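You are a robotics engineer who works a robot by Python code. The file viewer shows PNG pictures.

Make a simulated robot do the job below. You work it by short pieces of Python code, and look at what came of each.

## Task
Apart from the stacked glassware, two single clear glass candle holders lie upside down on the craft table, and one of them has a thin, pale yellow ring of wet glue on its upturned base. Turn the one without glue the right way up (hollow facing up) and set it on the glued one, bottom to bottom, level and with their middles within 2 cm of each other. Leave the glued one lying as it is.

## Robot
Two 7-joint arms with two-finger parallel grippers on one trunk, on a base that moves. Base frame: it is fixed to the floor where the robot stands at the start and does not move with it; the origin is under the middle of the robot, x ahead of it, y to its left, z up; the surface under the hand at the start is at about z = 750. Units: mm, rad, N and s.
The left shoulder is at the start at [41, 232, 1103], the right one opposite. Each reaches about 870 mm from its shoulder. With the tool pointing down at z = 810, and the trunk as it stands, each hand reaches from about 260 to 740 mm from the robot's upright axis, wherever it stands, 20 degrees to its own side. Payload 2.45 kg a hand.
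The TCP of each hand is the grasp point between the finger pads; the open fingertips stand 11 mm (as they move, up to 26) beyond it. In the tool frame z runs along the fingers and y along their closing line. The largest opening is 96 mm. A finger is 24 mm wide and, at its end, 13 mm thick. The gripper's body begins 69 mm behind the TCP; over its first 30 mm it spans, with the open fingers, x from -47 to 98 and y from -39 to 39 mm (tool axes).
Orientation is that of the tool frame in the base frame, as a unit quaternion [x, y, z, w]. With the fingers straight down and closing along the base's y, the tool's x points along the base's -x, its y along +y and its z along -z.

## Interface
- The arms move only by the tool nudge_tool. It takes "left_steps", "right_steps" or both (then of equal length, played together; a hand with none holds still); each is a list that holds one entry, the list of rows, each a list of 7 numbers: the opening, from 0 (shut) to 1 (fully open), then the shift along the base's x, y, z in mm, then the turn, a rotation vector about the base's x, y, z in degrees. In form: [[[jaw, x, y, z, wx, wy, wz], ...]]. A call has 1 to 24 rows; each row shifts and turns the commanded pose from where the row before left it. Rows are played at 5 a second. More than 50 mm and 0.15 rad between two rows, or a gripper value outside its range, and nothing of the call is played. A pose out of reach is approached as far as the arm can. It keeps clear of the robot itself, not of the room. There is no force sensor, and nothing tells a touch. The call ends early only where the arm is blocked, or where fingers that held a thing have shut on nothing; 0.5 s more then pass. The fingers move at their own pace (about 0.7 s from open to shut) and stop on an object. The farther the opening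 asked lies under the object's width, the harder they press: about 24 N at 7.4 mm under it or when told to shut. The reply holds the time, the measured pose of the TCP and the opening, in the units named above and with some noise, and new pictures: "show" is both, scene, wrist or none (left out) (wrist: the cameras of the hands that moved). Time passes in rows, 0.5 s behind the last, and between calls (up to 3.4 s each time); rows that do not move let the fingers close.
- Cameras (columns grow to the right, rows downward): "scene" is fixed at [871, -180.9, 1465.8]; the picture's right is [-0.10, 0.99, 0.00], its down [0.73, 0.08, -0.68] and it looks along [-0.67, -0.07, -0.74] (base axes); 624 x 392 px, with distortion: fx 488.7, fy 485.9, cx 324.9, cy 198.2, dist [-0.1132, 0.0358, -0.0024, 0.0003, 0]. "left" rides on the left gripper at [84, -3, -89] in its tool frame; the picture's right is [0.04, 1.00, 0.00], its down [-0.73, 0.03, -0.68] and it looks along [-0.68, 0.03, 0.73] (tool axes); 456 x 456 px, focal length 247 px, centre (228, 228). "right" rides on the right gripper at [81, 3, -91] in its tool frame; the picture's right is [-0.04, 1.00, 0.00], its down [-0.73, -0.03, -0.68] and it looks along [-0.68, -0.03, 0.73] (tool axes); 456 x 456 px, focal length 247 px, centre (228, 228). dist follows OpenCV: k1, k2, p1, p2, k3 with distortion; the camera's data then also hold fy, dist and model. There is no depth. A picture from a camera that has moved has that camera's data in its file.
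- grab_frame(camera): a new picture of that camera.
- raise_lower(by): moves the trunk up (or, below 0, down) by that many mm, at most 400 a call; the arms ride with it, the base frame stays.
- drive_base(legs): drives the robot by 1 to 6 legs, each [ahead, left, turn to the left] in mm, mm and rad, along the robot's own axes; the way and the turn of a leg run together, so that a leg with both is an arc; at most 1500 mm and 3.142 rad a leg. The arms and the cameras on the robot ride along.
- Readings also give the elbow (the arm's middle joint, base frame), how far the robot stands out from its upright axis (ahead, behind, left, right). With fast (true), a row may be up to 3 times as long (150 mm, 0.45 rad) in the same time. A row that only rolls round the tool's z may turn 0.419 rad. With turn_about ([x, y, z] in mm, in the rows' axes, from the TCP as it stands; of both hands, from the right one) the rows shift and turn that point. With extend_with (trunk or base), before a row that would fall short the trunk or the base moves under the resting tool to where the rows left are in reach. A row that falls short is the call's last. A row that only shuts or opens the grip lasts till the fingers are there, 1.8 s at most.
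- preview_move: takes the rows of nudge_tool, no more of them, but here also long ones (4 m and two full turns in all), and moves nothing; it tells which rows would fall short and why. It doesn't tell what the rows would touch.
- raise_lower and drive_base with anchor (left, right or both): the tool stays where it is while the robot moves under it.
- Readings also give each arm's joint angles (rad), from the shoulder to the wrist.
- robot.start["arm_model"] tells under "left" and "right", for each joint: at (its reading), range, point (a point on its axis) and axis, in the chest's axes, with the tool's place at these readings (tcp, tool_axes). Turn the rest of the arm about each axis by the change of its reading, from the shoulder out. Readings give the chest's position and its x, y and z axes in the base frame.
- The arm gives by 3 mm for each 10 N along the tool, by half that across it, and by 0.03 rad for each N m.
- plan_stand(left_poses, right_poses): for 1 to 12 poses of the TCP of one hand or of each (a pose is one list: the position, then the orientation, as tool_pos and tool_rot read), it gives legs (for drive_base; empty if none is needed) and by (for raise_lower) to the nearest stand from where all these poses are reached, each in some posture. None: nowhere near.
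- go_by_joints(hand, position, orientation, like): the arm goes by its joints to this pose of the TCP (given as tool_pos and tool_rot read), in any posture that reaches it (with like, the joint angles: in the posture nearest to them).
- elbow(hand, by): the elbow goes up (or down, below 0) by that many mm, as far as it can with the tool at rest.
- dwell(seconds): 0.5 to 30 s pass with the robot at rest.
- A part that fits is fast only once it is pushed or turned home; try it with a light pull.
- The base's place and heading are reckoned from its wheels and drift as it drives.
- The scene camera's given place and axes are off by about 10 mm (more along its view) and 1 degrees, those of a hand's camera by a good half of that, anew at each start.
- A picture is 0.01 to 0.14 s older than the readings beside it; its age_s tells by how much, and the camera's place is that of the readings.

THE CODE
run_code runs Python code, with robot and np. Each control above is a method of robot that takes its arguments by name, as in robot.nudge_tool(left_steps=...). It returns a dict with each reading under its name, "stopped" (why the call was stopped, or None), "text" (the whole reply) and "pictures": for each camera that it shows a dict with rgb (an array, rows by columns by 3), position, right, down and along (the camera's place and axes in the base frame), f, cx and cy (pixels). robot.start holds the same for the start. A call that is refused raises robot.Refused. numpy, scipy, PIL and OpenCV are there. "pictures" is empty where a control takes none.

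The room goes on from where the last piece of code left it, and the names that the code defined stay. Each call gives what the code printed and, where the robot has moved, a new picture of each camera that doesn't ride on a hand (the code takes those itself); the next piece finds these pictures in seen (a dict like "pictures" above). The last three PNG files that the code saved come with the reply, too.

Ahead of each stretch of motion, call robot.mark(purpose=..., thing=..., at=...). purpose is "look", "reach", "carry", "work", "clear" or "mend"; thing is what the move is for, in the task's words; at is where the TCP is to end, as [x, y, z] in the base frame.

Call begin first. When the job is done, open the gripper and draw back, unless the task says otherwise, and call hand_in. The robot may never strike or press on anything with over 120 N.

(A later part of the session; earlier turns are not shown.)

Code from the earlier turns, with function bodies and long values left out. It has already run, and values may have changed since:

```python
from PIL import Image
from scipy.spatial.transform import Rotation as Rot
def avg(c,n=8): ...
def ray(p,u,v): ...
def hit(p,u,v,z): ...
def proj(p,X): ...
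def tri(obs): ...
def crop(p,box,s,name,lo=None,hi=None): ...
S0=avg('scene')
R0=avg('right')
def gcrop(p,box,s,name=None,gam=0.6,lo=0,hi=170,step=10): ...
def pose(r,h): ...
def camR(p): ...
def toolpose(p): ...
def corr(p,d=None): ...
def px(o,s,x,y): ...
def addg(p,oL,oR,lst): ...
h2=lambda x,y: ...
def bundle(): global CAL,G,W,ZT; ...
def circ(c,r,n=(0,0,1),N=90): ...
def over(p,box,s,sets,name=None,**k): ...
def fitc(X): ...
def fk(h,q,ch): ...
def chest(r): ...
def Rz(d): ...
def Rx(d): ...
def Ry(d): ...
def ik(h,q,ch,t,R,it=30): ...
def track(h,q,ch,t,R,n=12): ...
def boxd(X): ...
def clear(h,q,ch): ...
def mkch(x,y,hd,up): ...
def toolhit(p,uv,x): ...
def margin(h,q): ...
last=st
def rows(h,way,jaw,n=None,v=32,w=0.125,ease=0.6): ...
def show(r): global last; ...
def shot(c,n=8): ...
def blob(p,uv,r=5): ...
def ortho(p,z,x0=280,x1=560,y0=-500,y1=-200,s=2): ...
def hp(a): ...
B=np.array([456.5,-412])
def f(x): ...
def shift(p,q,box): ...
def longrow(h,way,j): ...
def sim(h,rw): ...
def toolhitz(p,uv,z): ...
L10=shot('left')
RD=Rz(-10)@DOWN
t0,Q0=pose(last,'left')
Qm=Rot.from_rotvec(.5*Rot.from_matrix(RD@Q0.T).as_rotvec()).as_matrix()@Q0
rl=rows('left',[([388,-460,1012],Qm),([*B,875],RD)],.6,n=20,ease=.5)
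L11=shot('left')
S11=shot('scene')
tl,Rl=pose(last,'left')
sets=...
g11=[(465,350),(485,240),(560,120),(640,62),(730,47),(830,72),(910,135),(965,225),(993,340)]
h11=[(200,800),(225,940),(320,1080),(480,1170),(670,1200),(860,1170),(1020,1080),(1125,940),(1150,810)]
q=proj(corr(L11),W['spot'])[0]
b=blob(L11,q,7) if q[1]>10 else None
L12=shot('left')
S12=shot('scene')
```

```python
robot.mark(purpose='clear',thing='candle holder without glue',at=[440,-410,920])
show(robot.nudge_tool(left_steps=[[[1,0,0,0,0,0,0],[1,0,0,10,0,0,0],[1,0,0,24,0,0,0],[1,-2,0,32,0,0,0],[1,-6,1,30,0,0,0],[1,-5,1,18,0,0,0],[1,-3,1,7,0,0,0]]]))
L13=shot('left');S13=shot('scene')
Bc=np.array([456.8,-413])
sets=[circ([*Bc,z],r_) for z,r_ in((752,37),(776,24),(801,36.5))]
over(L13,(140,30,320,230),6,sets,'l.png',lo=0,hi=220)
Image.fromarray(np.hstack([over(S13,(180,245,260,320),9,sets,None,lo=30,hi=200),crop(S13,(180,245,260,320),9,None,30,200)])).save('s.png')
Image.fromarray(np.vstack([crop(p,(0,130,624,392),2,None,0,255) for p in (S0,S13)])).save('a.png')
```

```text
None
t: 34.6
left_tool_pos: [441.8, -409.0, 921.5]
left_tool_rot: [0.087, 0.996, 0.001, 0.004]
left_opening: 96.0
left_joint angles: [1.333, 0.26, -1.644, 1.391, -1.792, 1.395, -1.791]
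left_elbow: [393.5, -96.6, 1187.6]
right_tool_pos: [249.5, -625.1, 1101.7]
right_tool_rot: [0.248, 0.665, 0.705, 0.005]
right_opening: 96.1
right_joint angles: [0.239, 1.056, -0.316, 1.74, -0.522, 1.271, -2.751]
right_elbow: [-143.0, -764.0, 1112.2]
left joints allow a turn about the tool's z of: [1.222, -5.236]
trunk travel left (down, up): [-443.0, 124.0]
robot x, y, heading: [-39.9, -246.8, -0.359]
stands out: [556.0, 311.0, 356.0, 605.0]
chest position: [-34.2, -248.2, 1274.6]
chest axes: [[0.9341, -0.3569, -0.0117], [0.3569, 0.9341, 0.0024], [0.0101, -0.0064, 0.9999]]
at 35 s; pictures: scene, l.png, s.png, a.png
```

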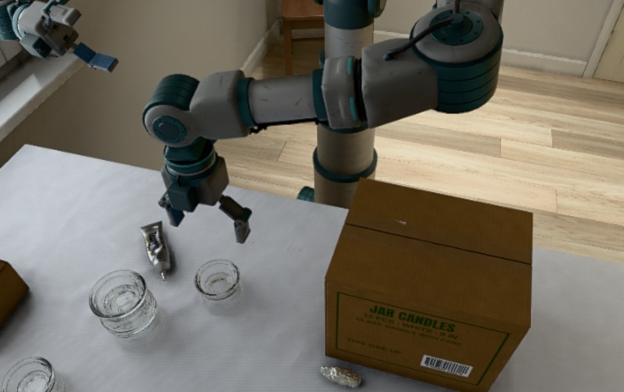

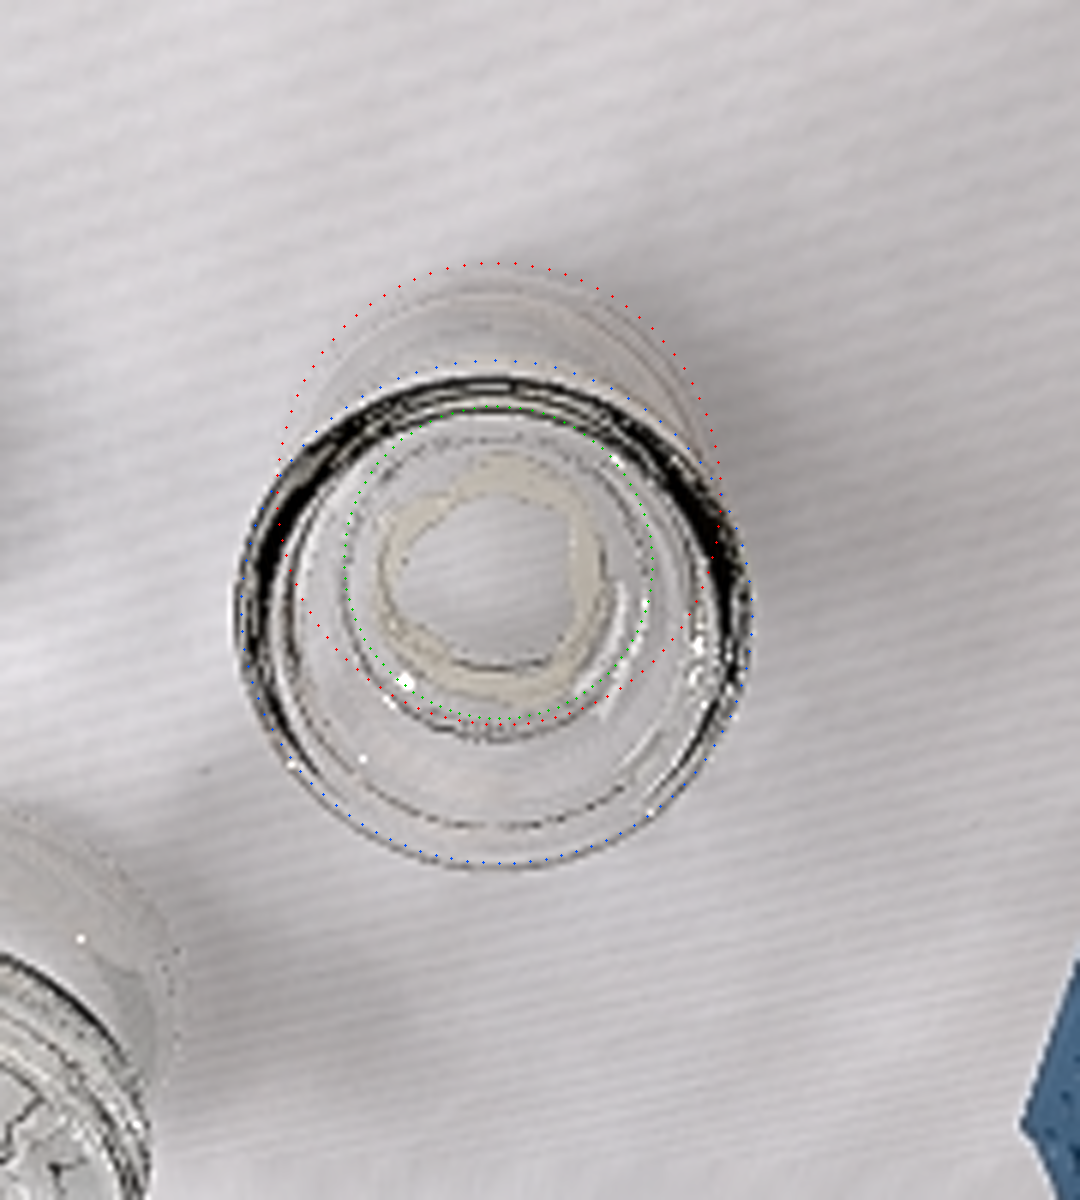

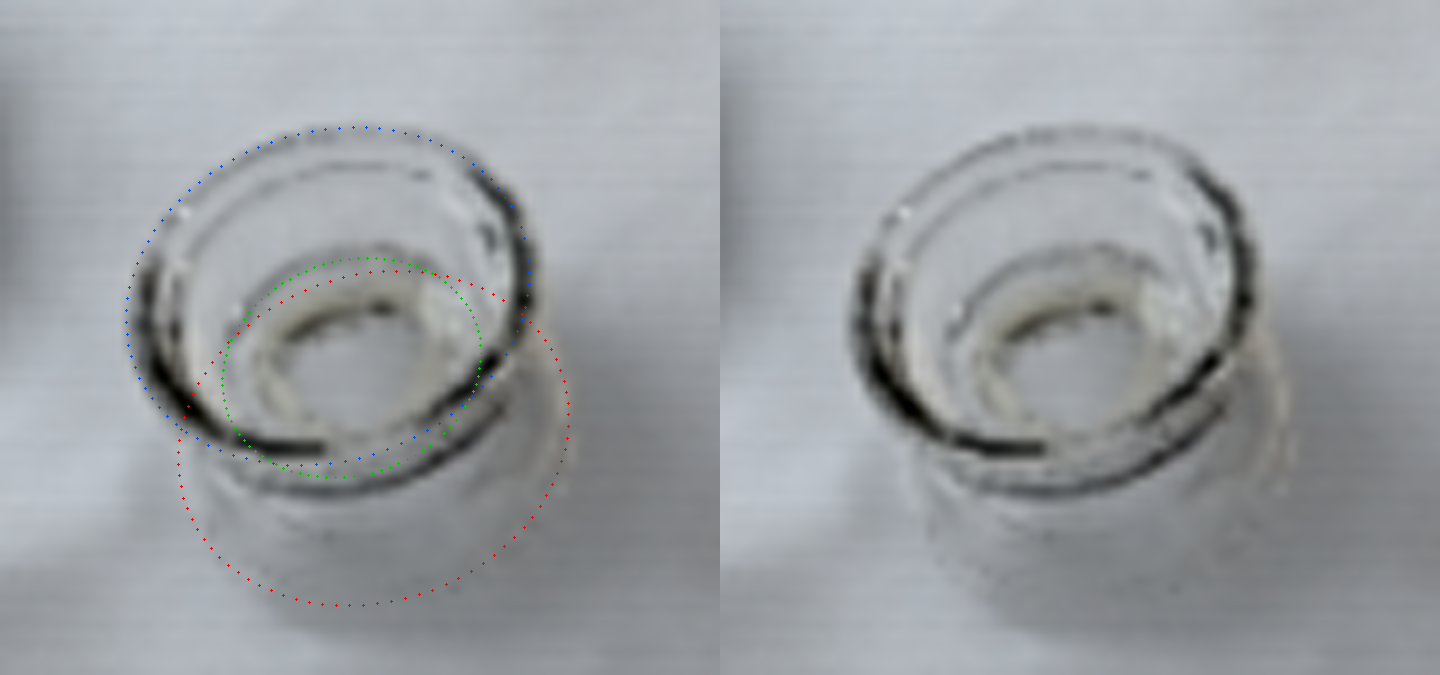

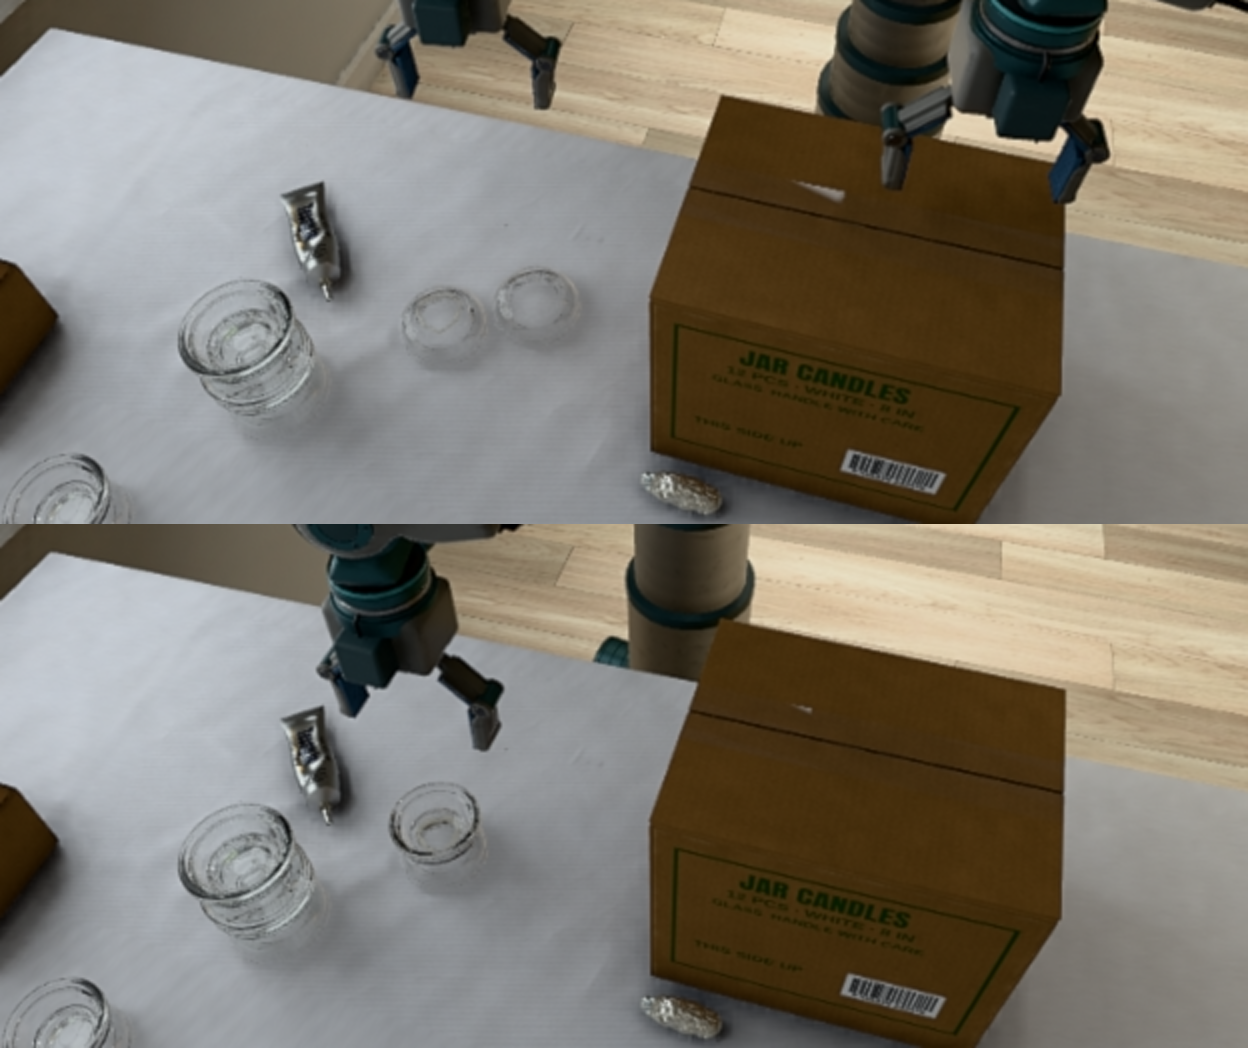

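Request:
hand_in()

```text
Handed in.
```

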